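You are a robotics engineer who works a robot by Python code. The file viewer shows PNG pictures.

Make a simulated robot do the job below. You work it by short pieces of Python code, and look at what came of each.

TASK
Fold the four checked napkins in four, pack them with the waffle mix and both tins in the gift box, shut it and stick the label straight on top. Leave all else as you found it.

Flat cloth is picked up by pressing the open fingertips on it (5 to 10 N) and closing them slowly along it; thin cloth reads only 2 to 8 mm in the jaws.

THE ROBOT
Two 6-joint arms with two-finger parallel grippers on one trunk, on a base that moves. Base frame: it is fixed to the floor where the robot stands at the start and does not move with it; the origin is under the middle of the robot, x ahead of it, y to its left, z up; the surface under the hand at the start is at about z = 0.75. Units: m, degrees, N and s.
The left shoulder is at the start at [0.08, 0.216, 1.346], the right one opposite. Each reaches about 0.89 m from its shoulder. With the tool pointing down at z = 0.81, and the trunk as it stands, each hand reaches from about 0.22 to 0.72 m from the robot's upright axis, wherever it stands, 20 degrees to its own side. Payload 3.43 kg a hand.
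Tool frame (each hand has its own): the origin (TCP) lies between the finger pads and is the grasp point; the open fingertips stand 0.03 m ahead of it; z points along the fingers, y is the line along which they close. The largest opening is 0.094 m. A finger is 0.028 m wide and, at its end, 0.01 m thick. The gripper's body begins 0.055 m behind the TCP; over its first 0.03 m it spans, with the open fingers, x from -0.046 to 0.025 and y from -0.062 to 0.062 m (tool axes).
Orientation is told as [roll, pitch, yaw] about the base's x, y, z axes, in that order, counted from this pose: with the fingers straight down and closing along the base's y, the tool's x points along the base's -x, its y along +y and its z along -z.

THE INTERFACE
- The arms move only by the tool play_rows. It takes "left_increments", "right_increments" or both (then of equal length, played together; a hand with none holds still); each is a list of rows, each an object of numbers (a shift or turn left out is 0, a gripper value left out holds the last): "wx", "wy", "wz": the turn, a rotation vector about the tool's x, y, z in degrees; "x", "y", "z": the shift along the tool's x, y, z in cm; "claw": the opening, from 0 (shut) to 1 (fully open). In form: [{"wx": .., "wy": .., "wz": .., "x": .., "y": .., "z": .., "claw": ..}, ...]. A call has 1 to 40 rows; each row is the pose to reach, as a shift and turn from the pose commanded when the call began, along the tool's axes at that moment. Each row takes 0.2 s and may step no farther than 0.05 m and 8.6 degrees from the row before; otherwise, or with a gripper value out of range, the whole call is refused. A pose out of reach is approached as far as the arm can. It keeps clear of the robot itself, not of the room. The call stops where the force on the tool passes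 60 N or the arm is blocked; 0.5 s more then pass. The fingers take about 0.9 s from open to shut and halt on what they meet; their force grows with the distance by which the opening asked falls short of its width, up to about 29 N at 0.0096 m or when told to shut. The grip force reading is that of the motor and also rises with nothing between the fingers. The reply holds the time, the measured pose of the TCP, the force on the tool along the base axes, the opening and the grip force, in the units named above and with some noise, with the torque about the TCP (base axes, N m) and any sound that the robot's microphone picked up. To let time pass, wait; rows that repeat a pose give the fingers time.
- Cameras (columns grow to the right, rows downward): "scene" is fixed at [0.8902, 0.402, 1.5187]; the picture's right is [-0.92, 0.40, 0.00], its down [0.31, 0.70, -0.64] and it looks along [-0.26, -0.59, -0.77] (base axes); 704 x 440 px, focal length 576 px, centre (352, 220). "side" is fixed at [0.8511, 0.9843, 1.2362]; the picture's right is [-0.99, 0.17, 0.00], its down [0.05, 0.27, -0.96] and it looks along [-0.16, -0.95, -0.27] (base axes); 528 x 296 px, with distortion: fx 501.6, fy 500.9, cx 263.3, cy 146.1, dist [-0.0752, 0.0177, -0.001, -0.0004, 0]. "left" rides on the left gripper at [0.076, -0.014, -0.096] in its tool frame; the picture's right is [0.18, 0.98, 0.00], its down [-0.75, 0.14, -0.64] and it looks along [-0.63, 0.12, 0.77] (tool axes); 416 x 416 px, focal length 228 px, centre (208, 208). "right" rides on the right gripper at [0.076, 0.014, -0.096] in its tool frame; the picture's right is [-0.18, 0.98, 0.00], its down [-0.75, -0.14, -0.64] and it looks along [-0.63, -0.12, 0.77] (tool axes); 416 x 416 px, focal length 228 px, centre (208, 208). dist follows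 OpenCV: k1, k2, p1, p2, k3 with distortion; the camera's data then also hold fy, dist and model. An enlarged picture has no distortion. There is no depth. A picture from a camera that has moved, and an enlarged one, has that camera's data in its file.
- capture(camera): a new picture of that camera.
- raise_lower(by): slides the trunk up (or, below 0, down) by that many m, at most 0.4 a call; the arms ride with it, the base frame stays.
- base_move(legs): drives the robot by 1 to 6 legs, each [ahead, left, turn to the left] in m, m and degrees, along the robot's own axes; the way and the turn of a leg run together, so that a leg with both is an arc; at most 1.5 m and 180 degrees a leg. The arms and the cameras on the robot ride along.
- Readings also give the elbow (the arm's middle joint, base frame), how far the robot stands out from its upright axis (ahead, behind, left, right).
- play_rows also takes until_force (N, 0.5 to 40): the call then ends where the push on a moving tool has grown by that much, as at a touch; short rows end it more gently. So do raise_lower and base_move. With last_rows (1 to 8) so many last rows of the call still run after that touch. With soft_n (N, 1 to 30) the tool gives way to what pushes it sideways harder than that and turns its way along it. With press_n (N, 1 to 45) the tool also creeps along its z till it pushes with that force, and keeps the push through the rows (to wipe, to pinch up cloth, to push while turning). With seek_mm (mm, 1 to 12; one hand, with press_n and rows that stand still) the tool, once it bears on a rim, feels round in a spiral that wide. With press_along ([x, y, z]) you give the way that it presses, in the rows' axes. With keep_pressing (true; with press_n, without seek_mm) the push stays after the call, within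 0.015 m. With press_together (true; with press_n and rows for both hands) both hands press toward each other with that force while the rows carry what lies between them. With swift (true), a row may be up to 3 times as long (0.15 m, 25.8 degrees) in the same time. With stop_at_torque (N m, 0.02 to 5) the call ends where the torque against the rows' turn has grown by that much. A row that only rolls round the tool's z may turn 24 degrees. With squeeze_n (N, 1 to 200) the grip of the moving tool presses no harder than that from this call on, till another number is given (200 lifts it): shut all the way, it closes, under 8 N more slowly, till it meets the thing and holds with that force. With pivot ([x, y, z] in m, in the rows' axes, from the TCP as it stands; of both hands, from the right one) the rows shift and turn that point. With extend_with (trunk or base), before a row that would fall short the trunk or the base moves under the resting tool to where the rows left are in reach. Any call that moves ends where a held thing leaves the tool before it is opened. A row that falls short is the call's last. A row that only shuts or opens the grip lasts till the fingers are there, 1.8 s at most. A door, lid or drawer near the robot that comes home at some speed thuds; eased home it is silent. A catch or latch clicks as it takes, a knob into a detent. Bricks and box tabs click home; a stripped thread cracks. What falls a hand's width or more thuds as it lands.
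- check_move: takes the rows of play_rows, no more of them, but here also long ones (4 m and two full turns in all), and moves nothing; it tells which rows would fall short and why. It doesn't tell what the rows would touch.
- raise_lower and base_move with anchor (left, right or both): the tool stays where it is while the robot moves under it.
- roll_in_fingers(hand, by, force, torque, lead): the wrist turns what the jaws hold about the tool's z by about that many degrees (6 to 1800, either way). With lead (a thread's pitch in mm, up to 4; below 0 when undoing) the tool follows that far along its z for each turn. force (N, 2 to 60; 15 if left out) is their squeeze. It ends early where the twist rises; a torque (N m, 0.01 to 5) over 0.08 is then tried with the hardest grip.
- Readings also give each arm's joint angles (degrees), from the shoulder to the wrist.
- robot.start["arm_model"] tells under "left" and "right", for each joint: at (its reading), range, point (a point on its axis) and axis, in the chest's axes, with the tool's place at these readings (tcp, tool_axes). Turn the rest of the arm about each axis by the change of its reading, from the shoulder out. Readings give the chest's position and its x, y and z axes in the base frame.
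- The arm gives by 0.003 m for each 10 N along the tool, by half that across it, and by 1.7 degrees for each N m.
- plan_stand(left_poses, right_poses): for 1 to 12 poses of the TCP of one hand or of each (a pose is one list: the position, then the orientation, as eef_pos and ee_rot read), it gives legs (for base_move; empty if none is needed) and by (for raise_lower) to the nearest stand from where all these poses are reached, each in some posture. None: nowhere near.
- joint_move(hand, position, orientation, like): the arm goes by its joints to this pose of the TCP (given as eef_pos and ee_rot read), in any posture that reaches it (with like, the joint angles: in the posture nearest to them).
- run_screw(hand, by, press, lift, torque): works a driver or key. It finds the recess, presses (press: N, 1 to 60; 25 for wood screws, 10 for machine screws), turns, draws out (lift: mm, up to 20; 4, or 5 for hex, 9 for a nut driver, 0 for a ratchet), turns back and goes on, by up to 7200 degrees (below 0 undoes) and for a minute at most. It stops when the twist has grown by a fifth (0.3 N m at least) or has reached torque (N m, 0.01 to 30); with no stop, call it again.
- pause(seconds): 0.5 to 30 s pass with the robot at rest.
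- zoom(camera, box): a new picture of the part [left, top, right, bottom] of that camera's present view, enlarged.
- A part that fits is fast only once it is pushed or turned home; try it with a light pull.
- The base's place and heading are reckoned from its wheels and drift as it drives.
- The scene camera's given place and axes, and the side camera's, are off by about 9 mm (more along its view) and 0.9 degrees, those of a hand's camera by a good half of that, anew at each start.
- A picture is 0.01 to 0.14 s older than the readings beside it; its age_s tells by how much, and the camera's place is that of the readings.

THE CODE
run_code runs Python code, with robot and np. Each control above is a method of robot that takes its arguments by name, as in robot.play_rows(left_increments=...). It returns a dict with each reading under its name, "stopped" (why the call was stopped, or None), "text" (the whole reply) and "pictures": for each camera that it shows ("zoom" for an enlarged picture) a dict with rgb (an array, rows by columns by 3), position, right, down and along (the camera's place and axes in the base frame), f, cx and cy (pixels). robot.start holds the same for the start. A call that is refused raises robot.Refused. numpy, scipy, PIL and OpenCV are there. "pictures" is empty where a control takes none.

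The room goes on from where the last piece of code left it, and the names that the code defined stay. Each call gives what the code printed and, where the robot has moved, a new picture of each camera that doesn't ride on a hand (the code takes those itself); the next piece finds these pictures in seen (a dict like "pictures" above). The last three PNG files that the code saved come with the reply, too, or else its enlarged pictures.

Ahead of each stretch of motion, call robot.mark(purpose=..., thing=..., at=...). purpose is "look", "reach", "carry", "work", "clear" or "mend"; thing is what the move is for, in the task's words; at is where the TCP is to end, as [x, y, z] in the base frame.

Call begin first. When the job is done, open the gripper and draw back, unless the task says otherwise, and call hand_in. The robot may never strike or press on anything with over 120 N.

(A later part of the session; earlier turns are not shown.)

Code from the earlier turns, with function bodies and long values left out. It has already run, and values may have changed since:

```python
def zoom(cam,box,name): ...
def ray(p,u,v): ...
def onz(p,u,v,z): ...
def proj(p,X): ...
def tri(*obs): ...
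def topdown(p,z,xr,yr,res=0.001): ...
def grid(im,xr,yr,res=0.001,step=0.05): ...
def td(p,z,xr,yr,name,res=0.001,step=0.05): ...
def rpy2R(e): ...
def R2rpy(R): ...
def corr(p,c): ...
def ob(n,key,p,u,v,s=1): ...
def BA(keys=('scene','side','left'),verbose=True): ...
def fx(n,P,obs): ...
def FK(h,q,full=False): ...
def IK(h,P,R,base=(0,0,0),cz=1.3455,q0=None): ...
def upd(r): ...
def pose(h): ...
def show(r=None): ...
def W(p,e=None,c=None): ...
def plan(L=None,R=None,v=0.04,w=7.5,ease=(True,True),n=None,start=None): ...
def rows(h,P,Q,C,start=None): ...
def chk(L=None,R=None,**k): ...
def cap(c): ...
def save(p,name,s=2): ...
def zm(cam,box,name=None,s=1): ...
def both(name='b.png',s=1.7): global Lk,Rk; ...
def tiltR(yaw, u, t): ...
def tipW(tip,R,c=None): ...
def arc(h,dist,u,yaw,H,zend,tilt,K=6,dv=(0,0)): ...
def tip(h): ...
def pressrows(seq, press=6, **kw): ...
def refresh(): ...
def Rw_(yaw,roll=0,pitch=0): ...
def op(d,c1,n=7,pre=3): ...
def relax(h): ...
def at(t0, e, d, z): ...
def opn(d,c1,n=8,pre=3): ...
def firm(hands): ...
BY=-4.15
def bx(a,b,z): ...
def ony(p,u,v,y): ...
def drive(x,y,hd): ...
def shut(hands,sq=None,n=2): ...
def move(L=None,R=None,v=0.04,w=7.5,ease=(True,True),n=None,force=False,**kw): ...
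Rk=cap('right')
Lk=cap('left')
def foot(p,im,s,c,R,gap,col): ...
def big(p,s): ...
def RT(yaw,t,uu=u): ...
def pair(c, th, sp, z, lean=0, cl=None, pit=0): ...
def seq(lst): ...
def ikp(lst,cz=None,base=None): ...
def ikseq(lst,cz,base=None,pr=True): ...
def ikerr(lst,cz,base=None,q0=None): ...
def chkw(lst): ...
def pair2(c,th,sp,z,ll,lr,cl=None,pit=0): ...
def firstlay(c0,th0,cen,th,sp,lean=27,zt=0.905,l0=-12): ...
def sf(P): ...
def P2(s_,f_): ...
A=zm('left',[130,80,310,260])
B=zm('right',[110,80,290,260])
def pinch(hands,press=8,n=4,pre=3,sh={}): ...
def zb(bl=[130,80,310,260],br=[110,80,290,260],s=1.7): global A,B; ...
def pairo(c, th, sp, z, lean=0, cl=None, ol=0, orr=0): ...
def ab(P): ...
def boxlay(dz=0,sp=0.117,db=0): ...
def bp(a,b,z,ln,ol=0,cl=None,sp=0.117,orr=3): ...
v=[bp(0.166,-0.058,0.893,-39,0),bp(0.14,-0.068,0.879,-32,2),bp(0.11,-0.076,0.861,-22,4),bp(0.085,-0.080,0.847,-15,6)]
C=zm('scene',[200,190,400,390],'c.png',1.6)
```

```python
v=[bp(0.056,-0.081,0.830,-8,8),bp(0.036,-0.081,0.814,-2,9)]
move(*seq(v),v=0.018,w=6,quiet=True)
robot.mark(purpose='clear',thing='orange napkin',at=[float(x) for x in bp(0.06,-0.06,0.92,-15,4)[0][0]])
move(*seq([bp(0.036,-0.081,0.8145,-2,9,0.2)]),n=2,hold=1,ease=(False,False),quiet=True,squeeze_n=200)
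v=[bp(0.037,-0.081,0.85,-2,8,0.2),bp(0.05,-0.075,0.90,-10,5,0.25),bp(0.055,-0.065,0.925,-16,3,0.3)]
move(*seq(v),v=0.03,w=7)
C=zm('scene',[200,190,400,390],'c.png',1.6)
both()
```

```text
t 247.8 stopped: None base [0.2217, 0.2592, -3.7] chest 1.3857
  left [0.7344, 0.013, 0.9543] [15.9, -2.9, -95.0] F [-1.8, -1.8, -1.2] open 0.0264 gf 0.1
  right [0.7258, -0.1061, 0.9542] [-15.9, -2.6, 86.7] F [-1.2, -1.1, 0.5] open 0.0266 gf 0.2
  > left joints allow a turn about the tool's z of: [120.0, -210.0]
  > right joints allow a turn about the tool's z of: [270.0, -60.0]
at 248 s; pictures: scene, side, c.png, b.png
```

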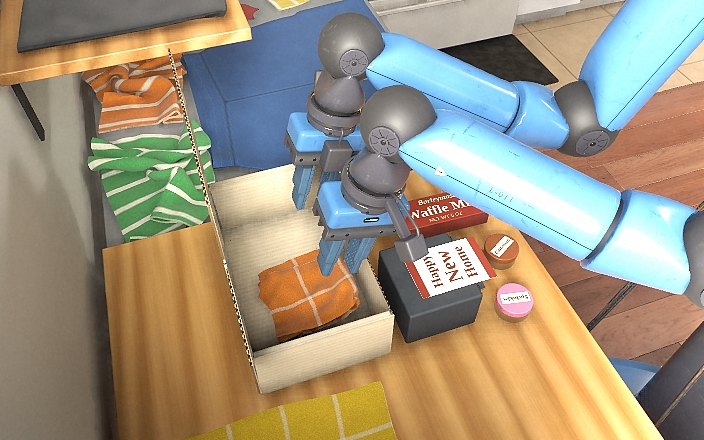

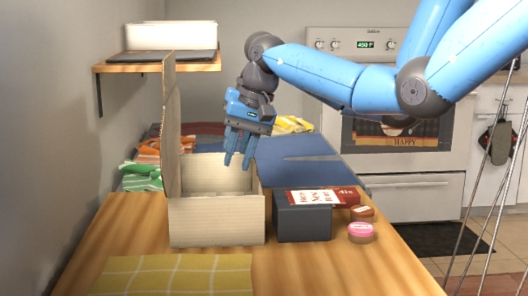

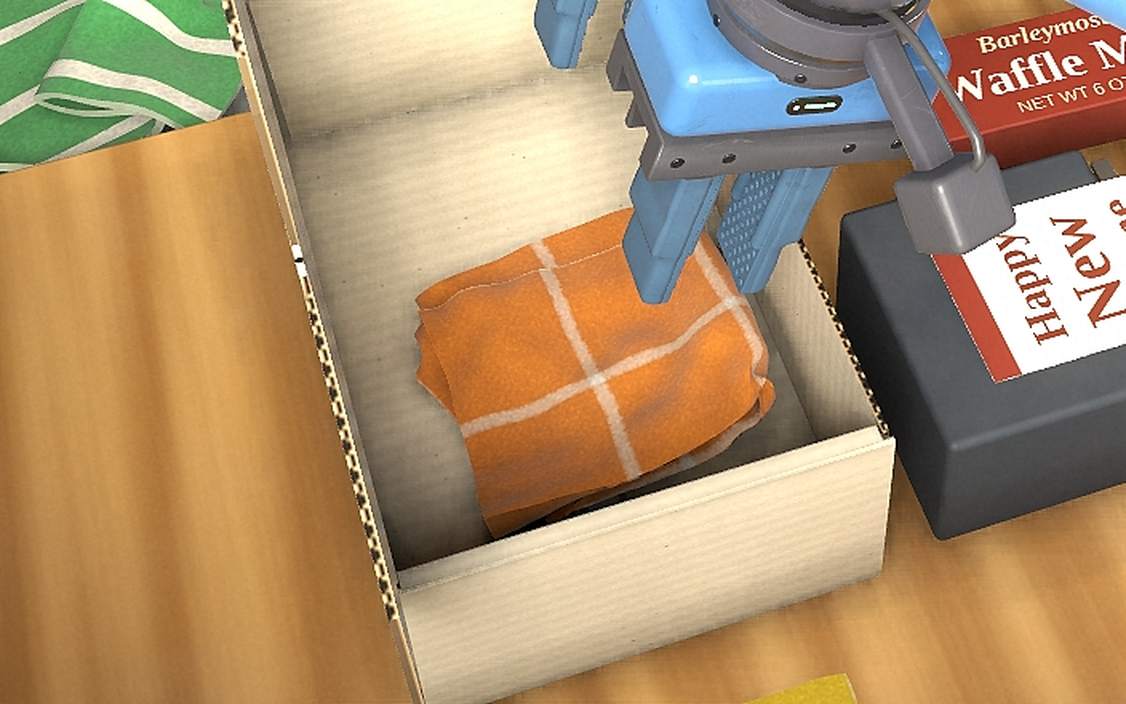

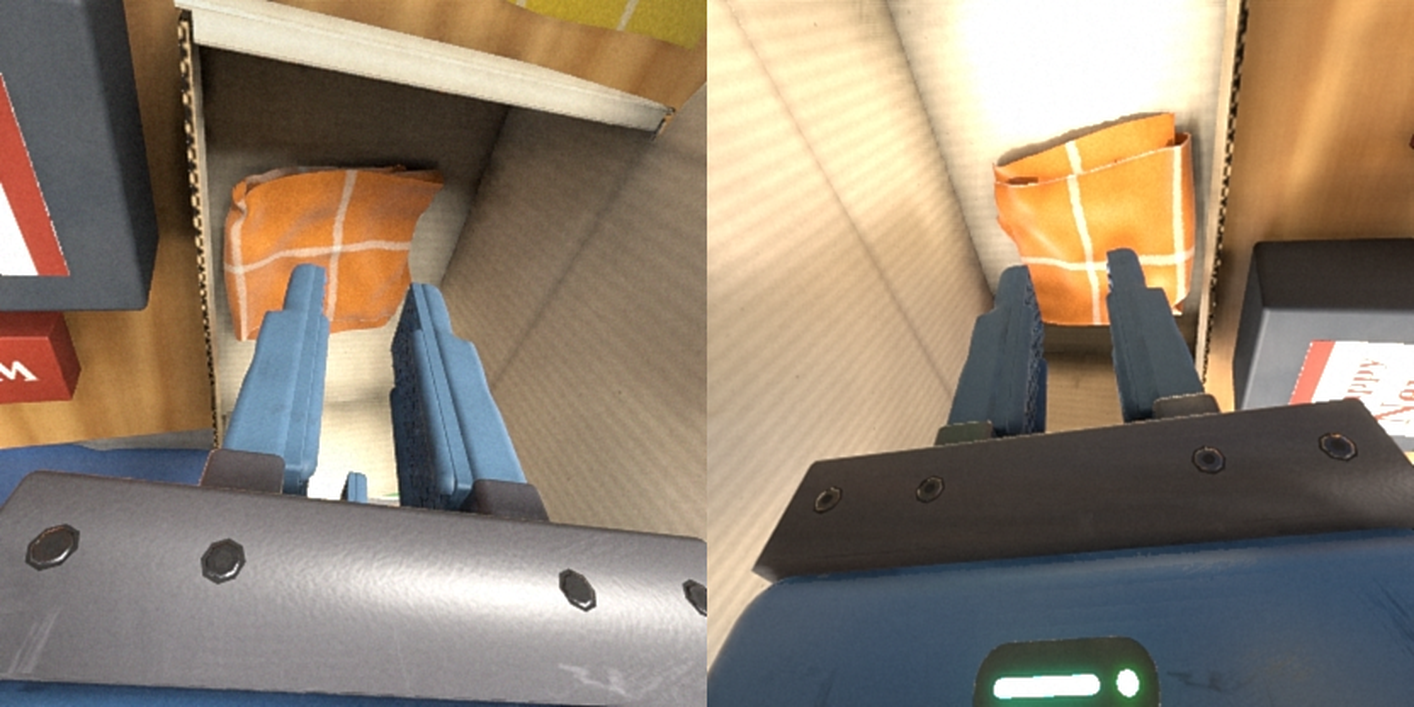

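```python
for nm,l,r in(('cross',(335,250),(1093-707,266)),('M2up',(240,338),(1183-707,135)),):
    X=tri((Lk,l[0]/1.7,l[1]/1.7),(Rk,r[0]/1.7,r[1]/1.7));print(nm,X,ab(X[0]))
X=tri((Lk,335/1.7,250/1.7),(Rk,(1093-707)/1.7,266/1.7),(C,597/1.6,380/1.6));print(X,ab(X[0]))
X=tri((Lk,236/1.7,268/1.7),(Rk,(1180-707)/1.7,262/1.7),(C,732/1.6,300/1.6));print(X,ab(X[0]))
for p in((443,178),(240,182),(224,250)): print(ab(onz(Lk,p[0]/1.7,p[1]/1.7,0.79)))
for p in((995,162),(1172,113),(1192,135),(1196,230)): print(ab(onz(Rk,(p[0]-707)/1.7,p[1]/1.7,0.79)))
S=cap('scene');D=cap('side')
td(S,0.781,(0.68,1.04),(0.06,0.42),'t.png',res=0.0005,step=0.02)
```

```text
cross (array([ 0.7669, -0.0391,  0.7974]), [0.0002, 0.0002]) (0.0827, -0.1132, 0.7974)
M2up (array([ 0.7   , -0.1135,  0.7937]), [0.0007, 0.0007]) (0.0214, -0.1923, 0.7937)
(array([ 0.7669, -0.0386,  0.7967]), [0.0008, 0.0005, 0.001]) (0.0827, -0.1127, 0.7967)
(array([ 0.7032, -0.0432,  0.8098]), [0.0014, 0.0021, 0.0012]) (0.0195, -0.1219, 0.8098)
(0.149, -0.0629, 0.79)
(0.0223, -0.0767, 0.79)
(0.012, -0.1203, 0.79)
(0.1408, -0.189, 0.79)
(0.0283, -0.2028, 0.79)
(0.0175, -0.1906, 0.79)
(0.0128, -0.1336, 0.79)
at 248 s; pictures: t.png
```

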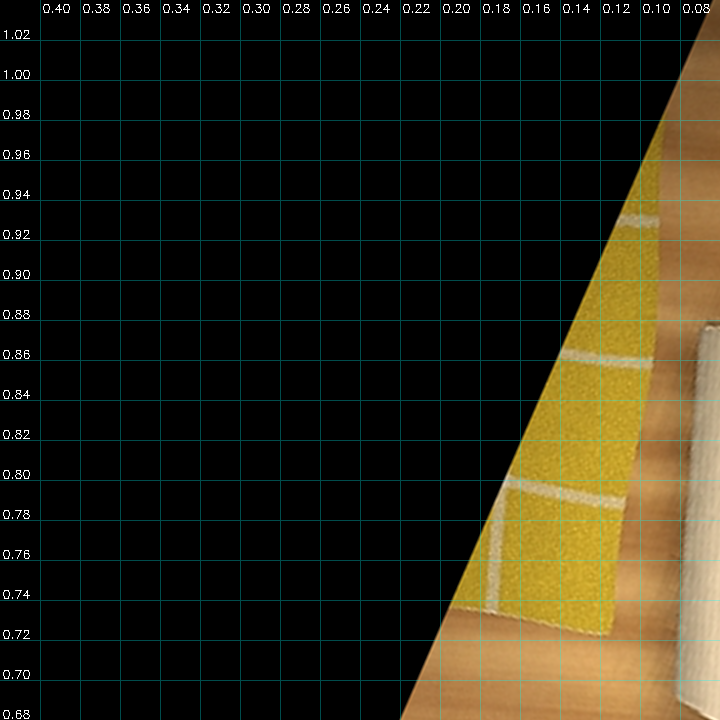

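```python
cl=0.043/0.094
v=[pairo([0.68,0.10],-4,0.135,0.93,-16,0.36,2,2),pairo([0.62,0.33],-5,0.18,0.89,-8,cl),pairo([0.59,0.535],-6,0.232,0.825,0,cl)]
robot.mark(purpose='reach',thing='teal napkin',at=[float(x) for x in v[-1][0][0]])
move(*seq(v),v=0.045,w=7)
both()
```

```text
t 251.7 stopped: None base [0.2217, 0.2591, -3.7] chest 1.3857
  left [0.6024, 0.6507, 0.8537] [0.1, 0.0, -96.0] F [-1.1, -1.1, -1.2] open 0.0432 gf 0.1
  right [0.579, 0.42, 0.8555] [-0.5, 0.0, 83.8] F [-0.6, -0.3, 0.0] open 0.0437 gf 0.0
  > left joints allow a turn about the tool's z of: [40.0, -300.0]
  > right joints allow a turn about the tool's z of: [200.0, -140.0]
at 252 s; pictures: scene, side, b.png
```

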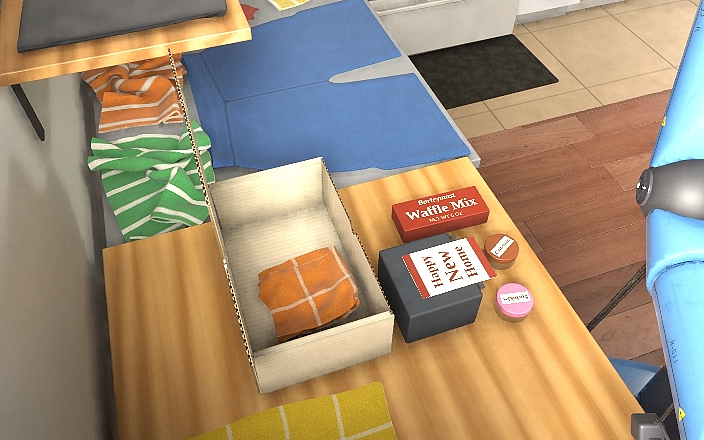

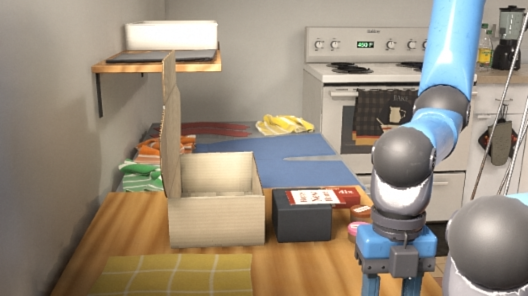

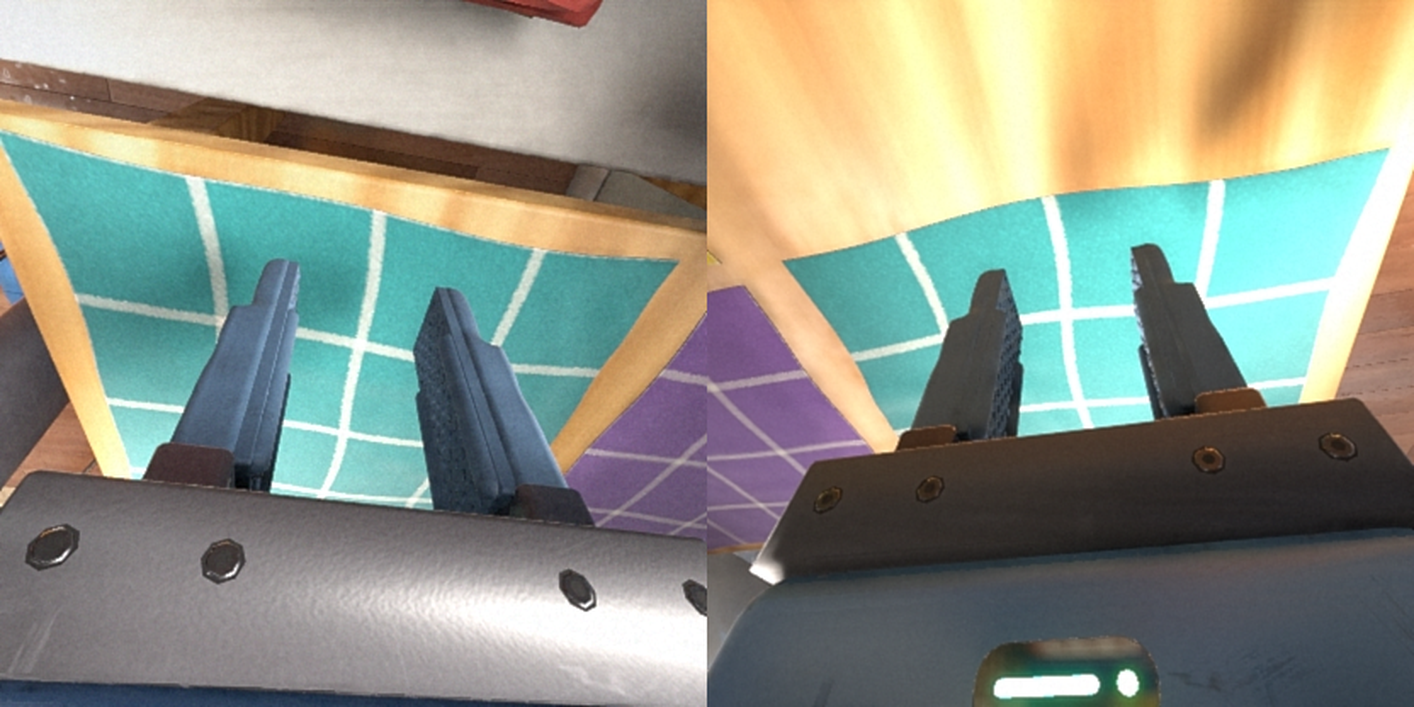

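```python
def L_(x,y,z=0.781): return onz(Lk,x/1.7,y/1.7,z).round(4)[:2]
def R_(x,y,z=0.781): return onz(Rk,(x-707)/1.7,y/1.7,z).round(4)[:2]
print('left',L_(0,134),L_(194,176),L_(379,211),L_(539,250),L_(675,261),'mid',L_(374,270),L_(360,345),L_(345,432))
print('right',R_(1388,149),R_(1218,181),R_(1048,196),R_(900,233),R_(783,259),'mid',R_(1060,255),R_(1067,314),R_(1078,405))
print('purple',R_(744,286),L_(707,268),L_(667,374),L_(620,420))
td(Lk,0.781,(0.42,0.80),(0.38,0.72),'t.png',res=0.0005,step=0.02)
td(Rk,0.781,(0.42,0.80),(0.34,0.68),'t2.png',res=0.0005,step=0.02)
```

```text
left [0.472  0.6862] [0.5375 0.6776] [0.608  0.6702] [0.6771 0.6595] [0.737  0.6593] mid [0.6089 0.6446] [0.6066 0.6025] [0.6035 0.5335]
right [0.4502 0.4203] [0.5144 0.4133] [0.5834 0.3986] [0.6525 0.3946] [0.7127 0.3896] mid [0.5865 0.4258] [0.5927 0.4586] [0.6058 0.5278]
purple [0.7421 0.396 ] [0.7528 0.6573] [0.7724 0.5963] [0.7666 0.5584]
at 252 s; pictures: t.png, t2.png
```

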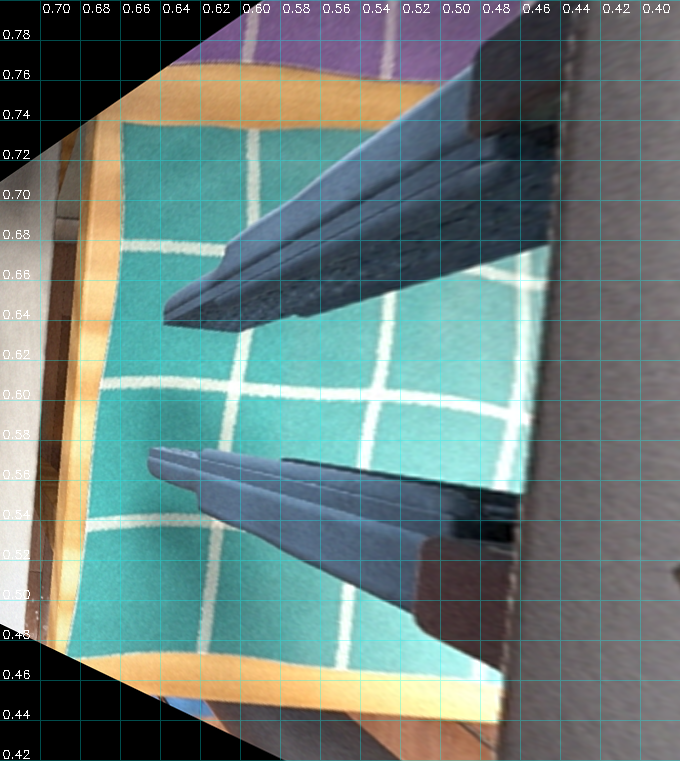

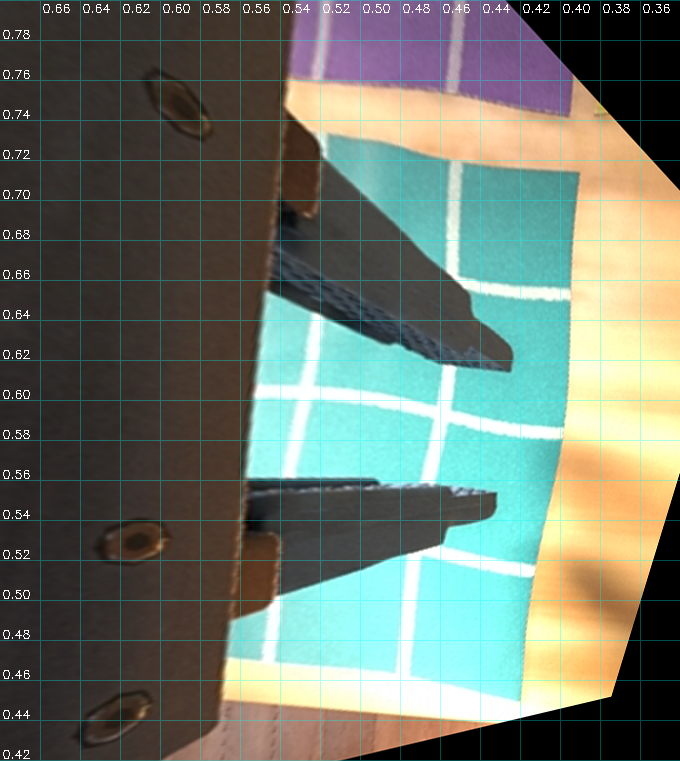

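```python
pL=np.array([0.6005,0.6555]);pR=np.array([0.579,0.417])
robot.mark(purpose='reach',thing='teal napkin',at=[float(pL[0]),float(pL[1]),0.811])
move(L=[tipW([*pL,0.785],Rw_(-96),cl)],R=[tipW([*pR,0.785],Rw_(83),cl)],v=0.022,quiet=True,squeeze_n=200)
robot.mark(purpose='work',thing='teal napkin',at=[float(pL[0]),float(pL[1]),0.811])
pinch(['left','right'])
zb()
```

```text
t 262.0 stopped: None base [0.2217, 0.2591, -3.7] chest 1.3857
  left [0.6001, 0.6553, 0.8111] [0.1, 0.0, -95.9] F [-3.2, -1.1, 8.0] open 0.0019 gf 29.4
  right [0.579, 0.4177, 0.8111] [0.0, 0.0, 83.3] F [-0.1, -0.2, 10.0] open 0.0043 gf 3.4
  > left joints allow a turn about the tool's z of: [40.0, -300.0]
  > right joints allow a turn about the tool's z of: [200.0, -140.0]
firm [('left', 0.0019, 29.1), ('right', 0.0022, 26.5)]
at 263 s; pictures: scene, side, b.png
```

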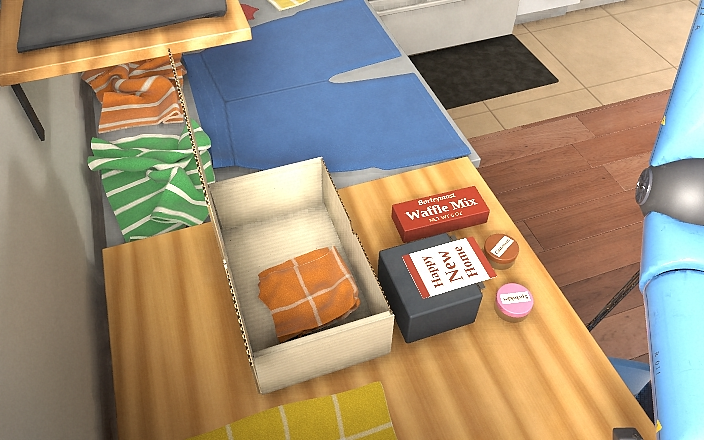

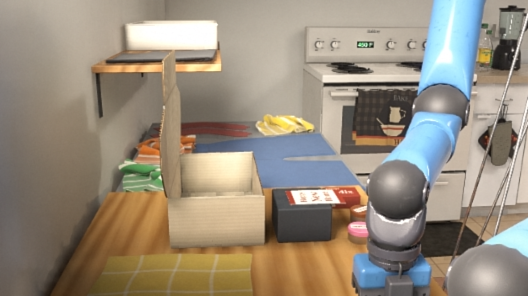

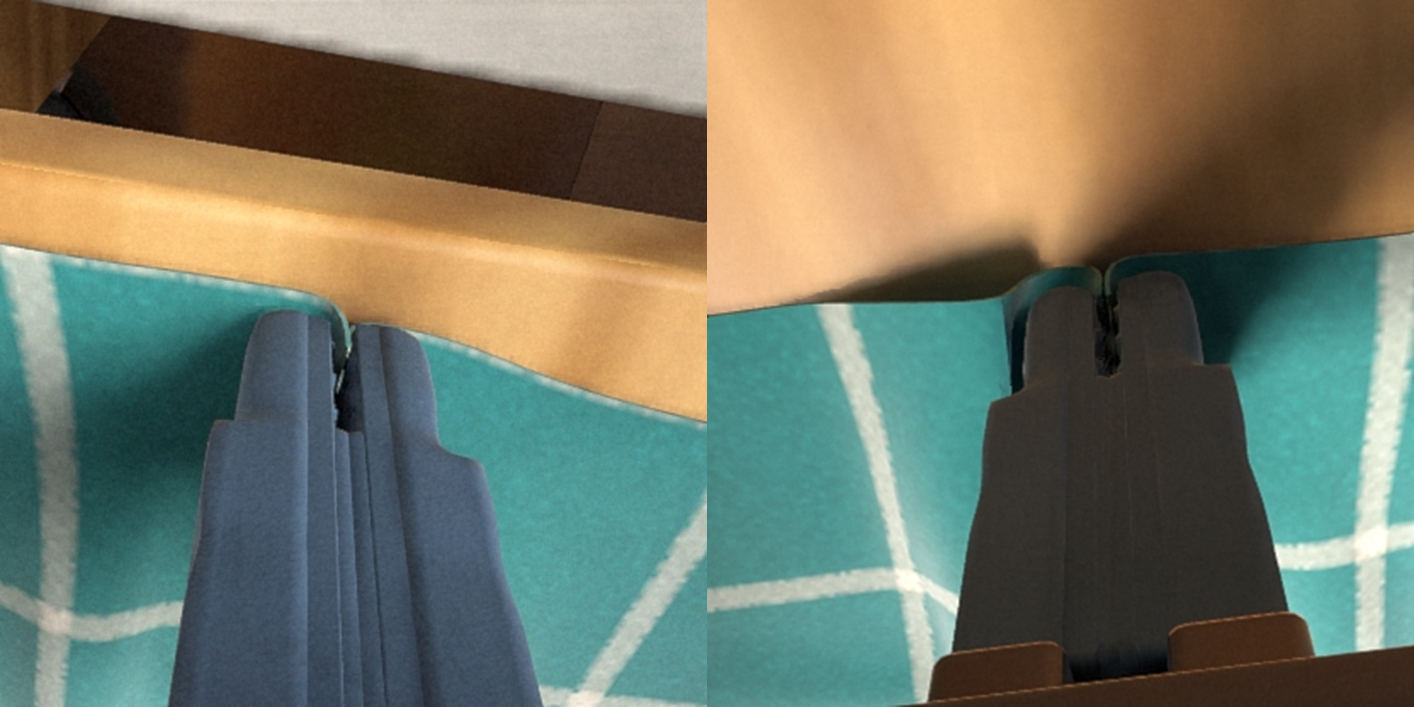

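```python
c0=(tip('left')+tip('right'))[:2]/2;sp=float(np.linalg.norm((tip('left')-tip('right'))[:2]))+0.0005
TH=60;CEN=np.array([0.577,0.258]);t=np.radians(TH);f=np.array([np.cos(t),np.sin(t)]);s=np.array([-f[1],f[0]])
up=[pair(c0,-5.5,sp,0.83,-2),pair(c0+[0,-0.01],-5,sp,0.89,-8),pair(c0+[-0.005,-0.06],-3,sp,0.92,-13)]
v=up+firstlay(c0+[-0.005,-0.06],-3,CEN,TH,sp,lean=24,zt=0.903)
robot.mark(purpose='work',thing='teal napkin',at=[float(x) for x in v[-1][0][0]])
move(*seq(v),v=[0.025,0.03,0.035]+[0.038]*3+[0.025]*4,w=7)
both()
```

```text
Traceback (most recent call last):
  File "code111", line 6, in <module>
    move(*seq(v),v=[0.025,0.03,0.035]+[0.038]*3+[0.025]*4,w=7)
    ~~~~^^^^^^^^^^^^^^^^^^^^^^^^^^^^^^^^^^^^^^^^^^^^^^^^^^^^^^
  File "code58", line 6, in move
    if 'every row is in reach' not in t: raise RuntimeError('NOT MOVED: '+t)
                                         ^^^^^^^^^^^^^^^^^^^^^^^^^^^^^^^^^^^
RuntimeError: NOT MOVED: right hand would fall short: row 2, 3, 4, 5, 6 (row 2: the arm would meet the robot's body; short by 0.005 m and 0.0 degrees; another posture of the arm reaches the last pose; with extend_with the robot looks for a place from which the rows are in reach)
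at 263 s; pictures: scene, side
```

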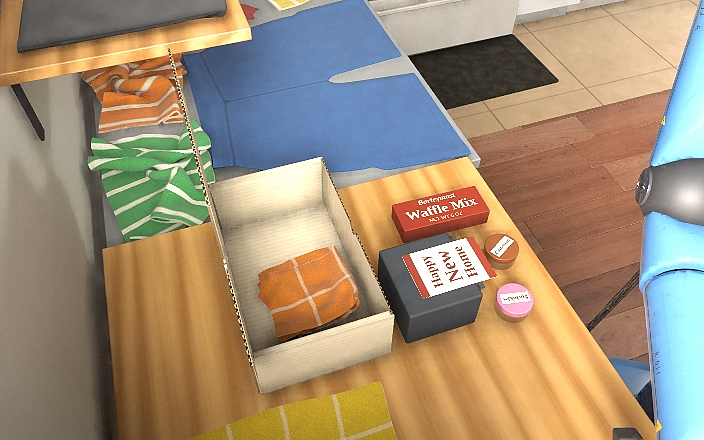

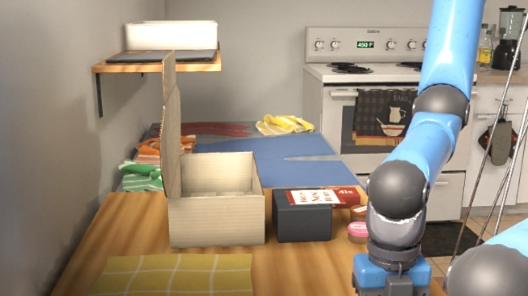

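```python
up=[pair(c0+[0.002,-0.002],-5.5,sp,0.83,0),pair(c0+[0.004,-0.02],-5,sp,0.885,-1),pair(c0+[0.004,-0.085],0,sp,0.912,-7)]
v=up+firstlay(c0+[0.004,-0.085],0,CEN,TH,sp,lean=24,zt=0.903,l0=-8)
robot.mark(purpose='work',thing='teal napkin',at=[float(x) for x in v[-1][0][0]])
move(*seq(v),v=[0.025,0.03,0.035]+[0.038]*3+[0.025]*4,w=7)
both()
```

```text
t 268.0 stopped: None base [0.2217, 0.2591, -3.7] chest 1.3857
  left [0.5086, 0.3773, 0.8171] [-24.0, 0.2, -30.2] F [-1.7, -2.9, -0.4] open 0.0019 gf 28.8
  right [0.7135, 0.2556, 0.8159] [24.2, 0.4, 149.8] F [-0.5, -0.2, 0.6] open 0.0022 gf 26.8
  > left joints allow a turn about the tool's z of: [150.0, -190.0]
  > right joints allow a turn about the tool's z of: [280.0, -50.0]
at 268 s; pictures: scene, side, b.png
```

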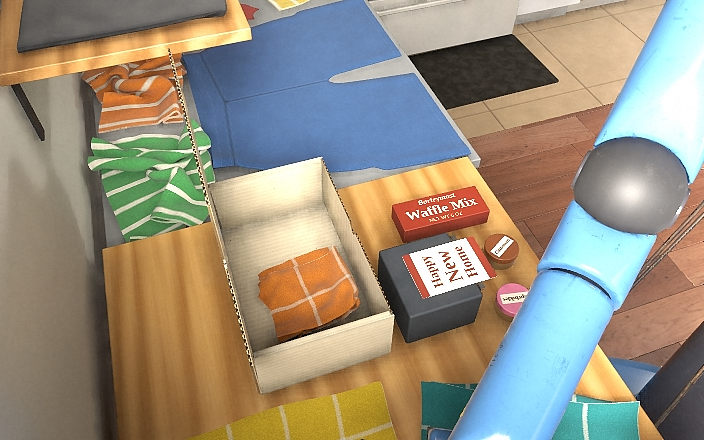

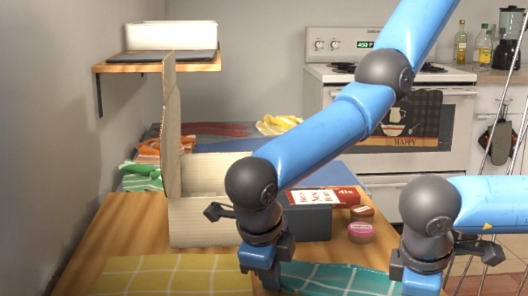

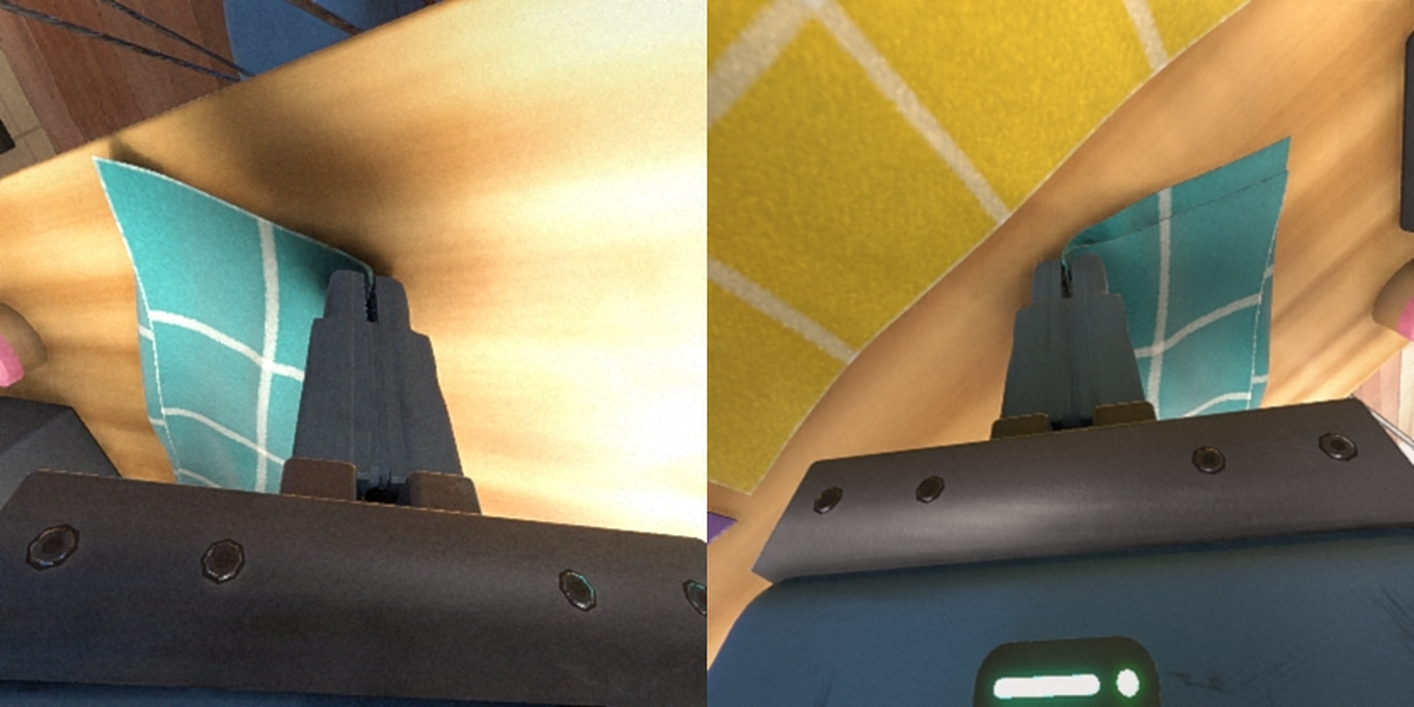

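```python
def relgo(name,sp,lean=24):
    rel=[pair(CEN+0.060*f,TH,sp,0.794,lean,0.12),pair(CEN+0.066*f,TH,sp,0.796,lean,0.24)]
    go=[pair2(CEN+0.088*f,TH,sp,0.801,lean-3,lean-7,0.26),pair2(CEN+0.085*f,TH-8,0.228,0.83,12,8,0.35),pair(CEN+0.045*f,TH-36,0.19,0.838,3,0.42),
        pairo(CEN+0.018*f,TH-64,0.15,0.832,0,0.457,0,4),pairo(CEN+0.007*f,TH-90,0.122,0.818,0,0.457,0,10)]
    t_=chkw(rel+go)
    if 'every row' not in t_: print(t_);return
    robot.mark(purpose='clear',thing=name,at=[float(x) for x in rel[-1][0][0]])
    move(*seq(rel),n=3,ease=(False,False),quiet=True,squeeze_n=200,force=True)
    robot.mark(purpose='reach',thing=name,at=[float(x) for x in go[-1][0][0]])
    move(*seq(go),v=0.03,w=8,force=True)
relgo('teal napkin',sp)
both('a.png')
zb([150,90,290,230],[130,90,270,230])
C=zm('scene',[470,375,574,440],'c.png',1.5)
```

```text
t 272.7 stopped: None base [0.2217, 0.2591, -3.7] chest 1.3857
  left [0.6105, 0.317, 0.8477] [-0.4, -0.1, -120.4] F [-2.2, 0.4, 0.0] open 0.0434 gf 0.1
  right [0.5471, 0.2066, 0.8471] [-0.3, -9.9, 60.3] F [0.4, -0.7, -0.2] open 0.0432 gf 0.0
  > left joints allow a turn about the tool's z of: [70.0, -260.0]
  > right joints allow a turn about the tool's z of: [200.0, -140.0]
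at 273 s; pictures: scene, side, a.png, b.png, c.png
```

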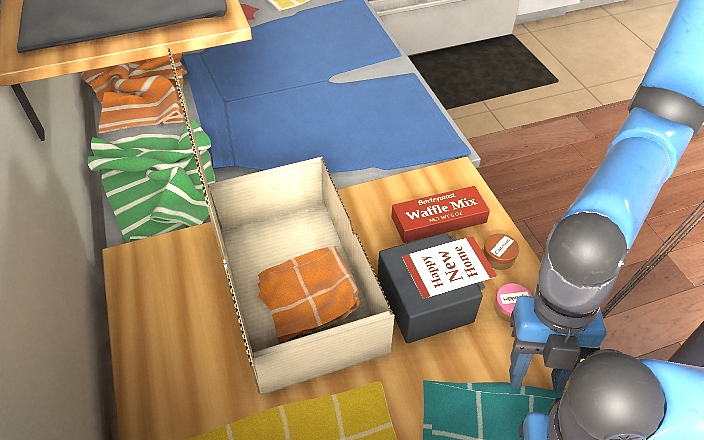

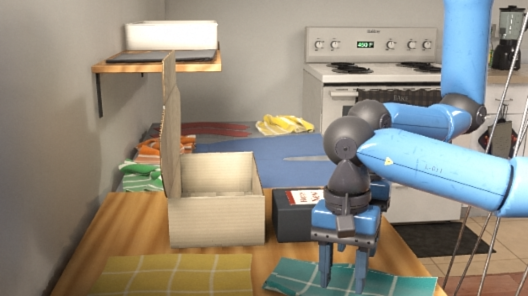

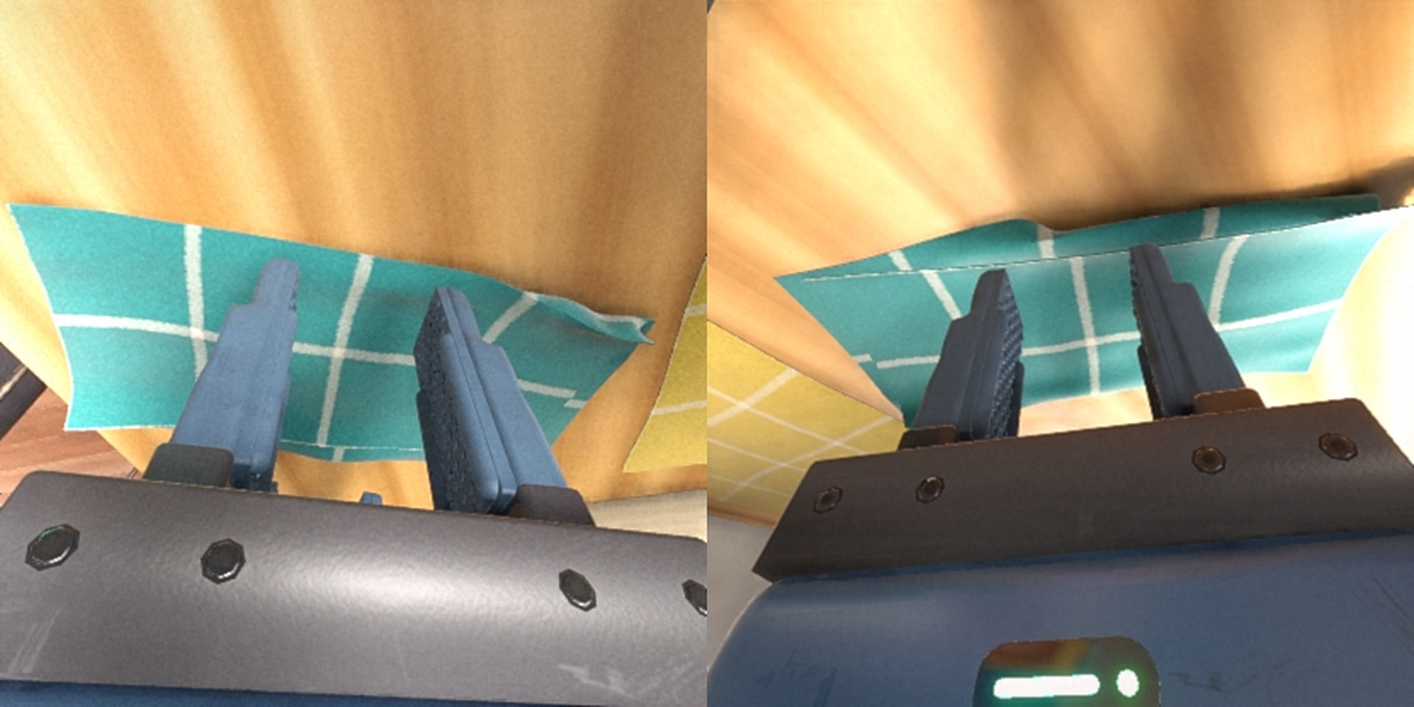

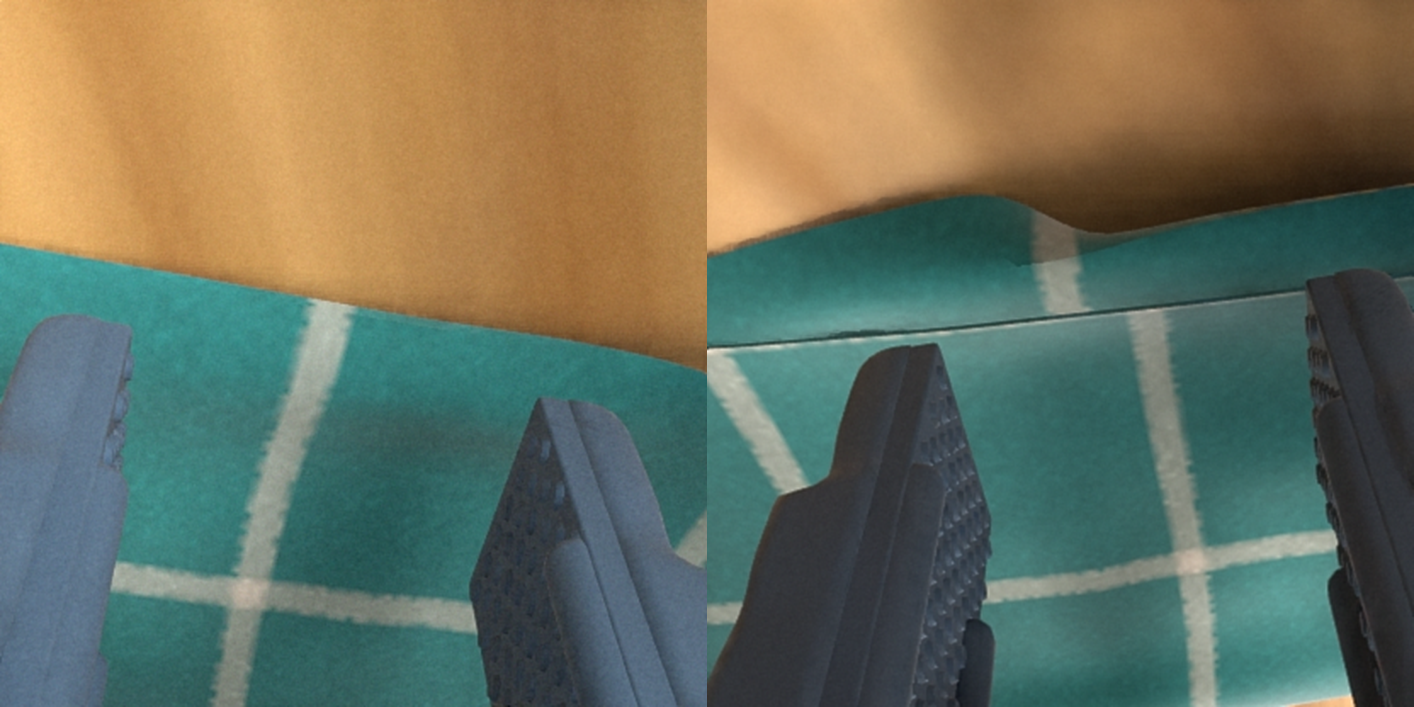

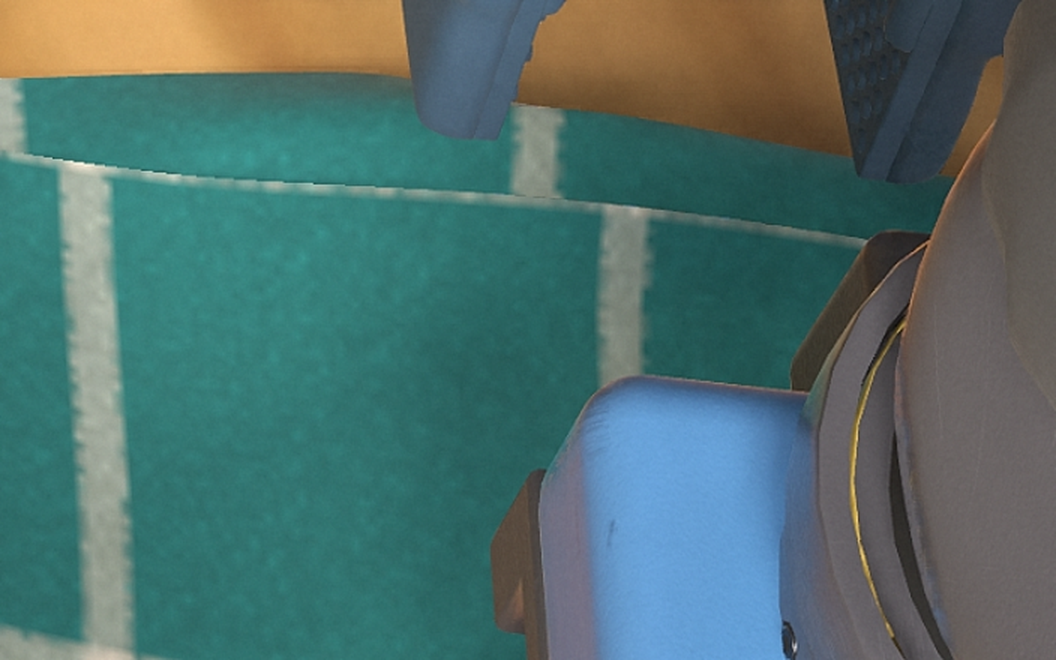

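```python
def sfz(P): P=np.array(P);d=P[:2]-CEN;return round(float(d@s),4),round(float(d@f),4),round(float(P[2]),4)
def b_(x,y): return (B,(x-707)/1.7,y/1.7)
def a_(x,y): return (A,x/1.7,y/1.7)
lo=tri(b_(1054,220),(C,540/1.5,107/1.5));up_=tri(b_(1147,310),(C,626/1.5,207/1.5));print(sfz(lo[0]),lo[1],sfz(up_[0]),up_[1])
X=tri(b_(1190,560),a_(248,593));print('cross',sfz(X[0]),X[1])
X=tri(a_(331,302),(Rk,(1094-707)/1.7,394/1.7));print('crease',sfz(X[0]),X[1],sfz(onz(*a_(331,302),0.784)),sfz(onz(*a_(131,268),0.784)),sfz(onz(*a_(560,343),0.784)))
print('low',[sfz(onz(*b_(x,y),z)) for x,y,z in((830,217,.781),(900,203,.781),(980,196,.781),(1250,213,.787),(1400,187,.787))])
print('low C',[sfz(onz(C,x/1.5,y/1.5,z)) for x,y,z in((200,74,.781),(340,72,.781),(700,128,.787),(840,156,.787))])
print('up',[sfz(onz(*b_(x,y),.783)) for x,y in((830,339),(930,331),(1300,297))])
print('ends',sfz(onz(Lk,8/1.7,204/1.7,0.783)),sfz(onz(Lk,655/1.7,340/1.7,0.785)),sfz(onz(Rk,(1378-707)/1.7,197/1.7,0.783)),sfz(onz(Rk,(775-707)/1.7,276/1.7,0.781)))
```

```text
(-0.0077, -0.0633, 0.7872) [0.0008, 0.0008] (0.0021, -0.0489, 0.7905) [0.0001, 0.0001]
cross (0.0018, 0.0171, 0.7799) [0.0009, 0.0009]
crease (-0.002, 0.0707, 0.7796) [0.0013, 0.0013] (-0.0002, 0.0728, 0.784) (0.0267, 0.0727, 0.784) (-0.0323, 0.0726, 0.784)
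low [(-0.0399, -0.0665, 0.781), (-0.0296, -0.0667, 0.781), (-0.0185, -0.0655, 0.781), (0.0179, -0.0592, 0.787), (0.038, -0.0591, 0.787)]
low C [(-0.0501, -0.0657, 0.781), (-0.0315, -0.0681, 0.781), (0.0138, -0.0626, 0.787), (0.0316, -0.0608, 0.787)]
up [(-0.0466, -0.048, 0.783), (-0.0313, -0.0464, 0.783), (0.0243, -0.0412, 0.783)]
ends (0.1353, 0.0678, 0.783) (-0.1394, 0.0562, 0.785) (0.1245, -0.0477, 0.783) (-0.1359, -0.0599, 0.781)
at 273 s; pictures: none, as the robot has not moved
```

```python
def second(name,sl,fl,sr,fr,dyl=0,dyr=0,tilt=10,look=False):
    RL=Rw_(TH-180+dyl);t2=np.radians(TH+dyr);RR=tiltR(TH+dyr,-np.array([np.cos(t2),np.sin(t2)]),tilt)
    pL=P2(sl,fl);pR=P2(sr,fr)
    robot.mark(purpose='reach',thing=name,at=[float(pL[0]),float(pL[1]),0.812])
    move(L=[tipW([*pL,0.80],RL,cl),tipW([*pL,0.785],RL,cl)],R=[tipW([*pR,0.802],RR,cl),tipW([*pR,0.786],RR,cl)],v=0.02,w=5,quiet=True)
    if look: return
    robot.mark(purpose='work',thing=name,at=[float(pL[0]),float(pL[1]),0.812])
    pinch(['left','right'])
second('teal napkin',-0.001,0.063,-0.003,-0.0517,0,-4,look=True)
zb()
```

```text
at 274 s; pictures: scene, side, b.png
```

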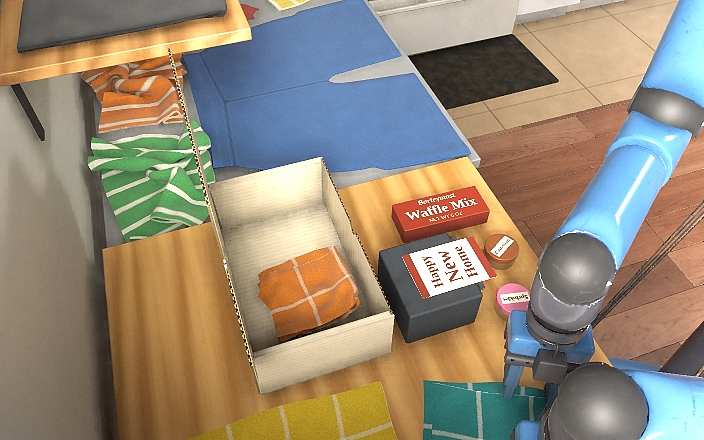

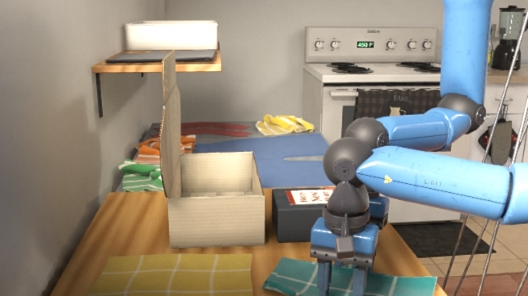

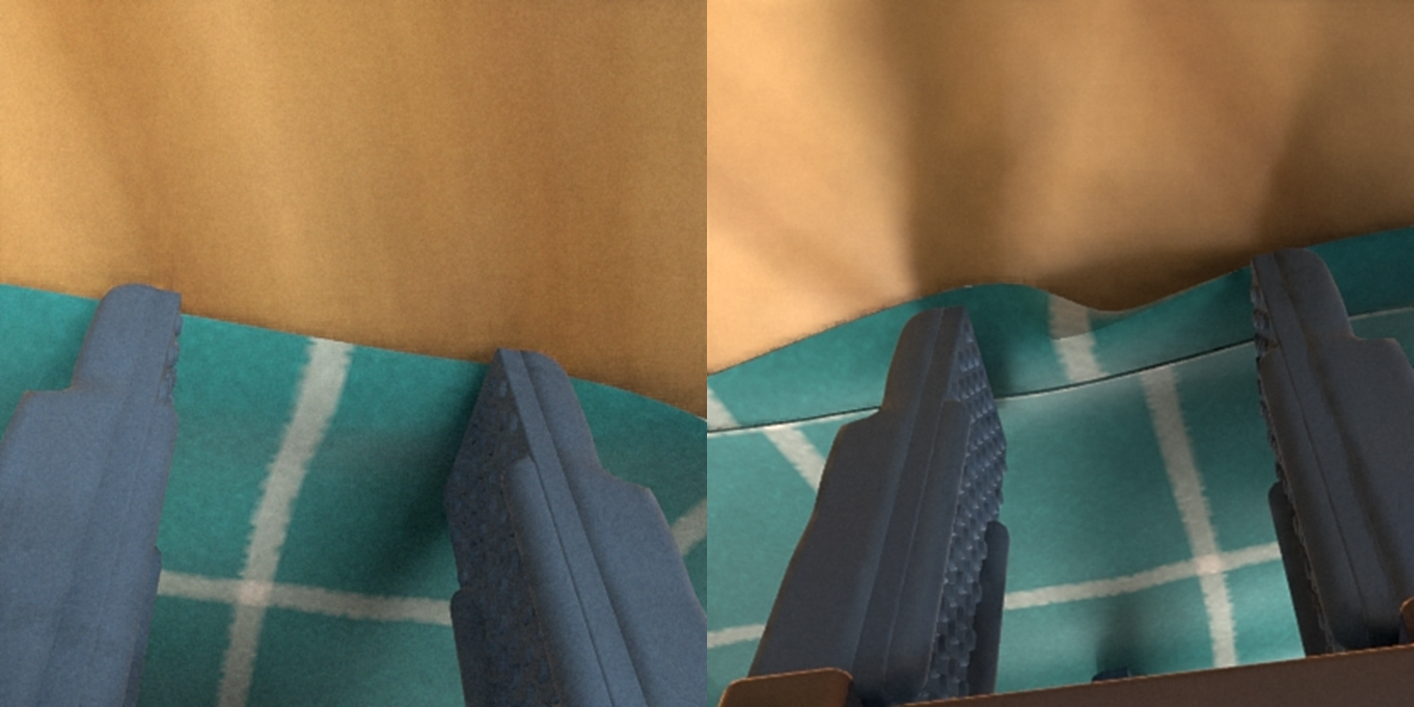

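```python
robot.mark(purpose='work',thing='teal napkin',at=[float(x) for x in pose('left')[0]])
pinch(['left','right'],sh={'left':[*(-0.001*f),0],'right':[*(-0.0015*f),0]})
zb()
```

```text
t 281.9 stopped: None base [0.2217, 0.2591, -3.7] chest 1.3857
  left [0.6096, 0.3104, 0.8113] [0.3, -0.2, -119.7] F [-3.1, -0.4, 7.7] open 0.0043 gf 3.1
  right [0.5519, 0.2076, 0.8137] [-0.3, -10.6, 55.7] F [2.0, -0.9, 8.2] open 0.0036 gf 28.6
  > left joints allow a turn about the tool's z of: [80.0, -260.0]
  > right joints allow a turn about the tool's z of: [190.0, -140.0]
firm [('left', 0.0024, 28.0), ('right', 0.0036, 28.7)]
at 283 s; pictures: scene, side, b.png
```

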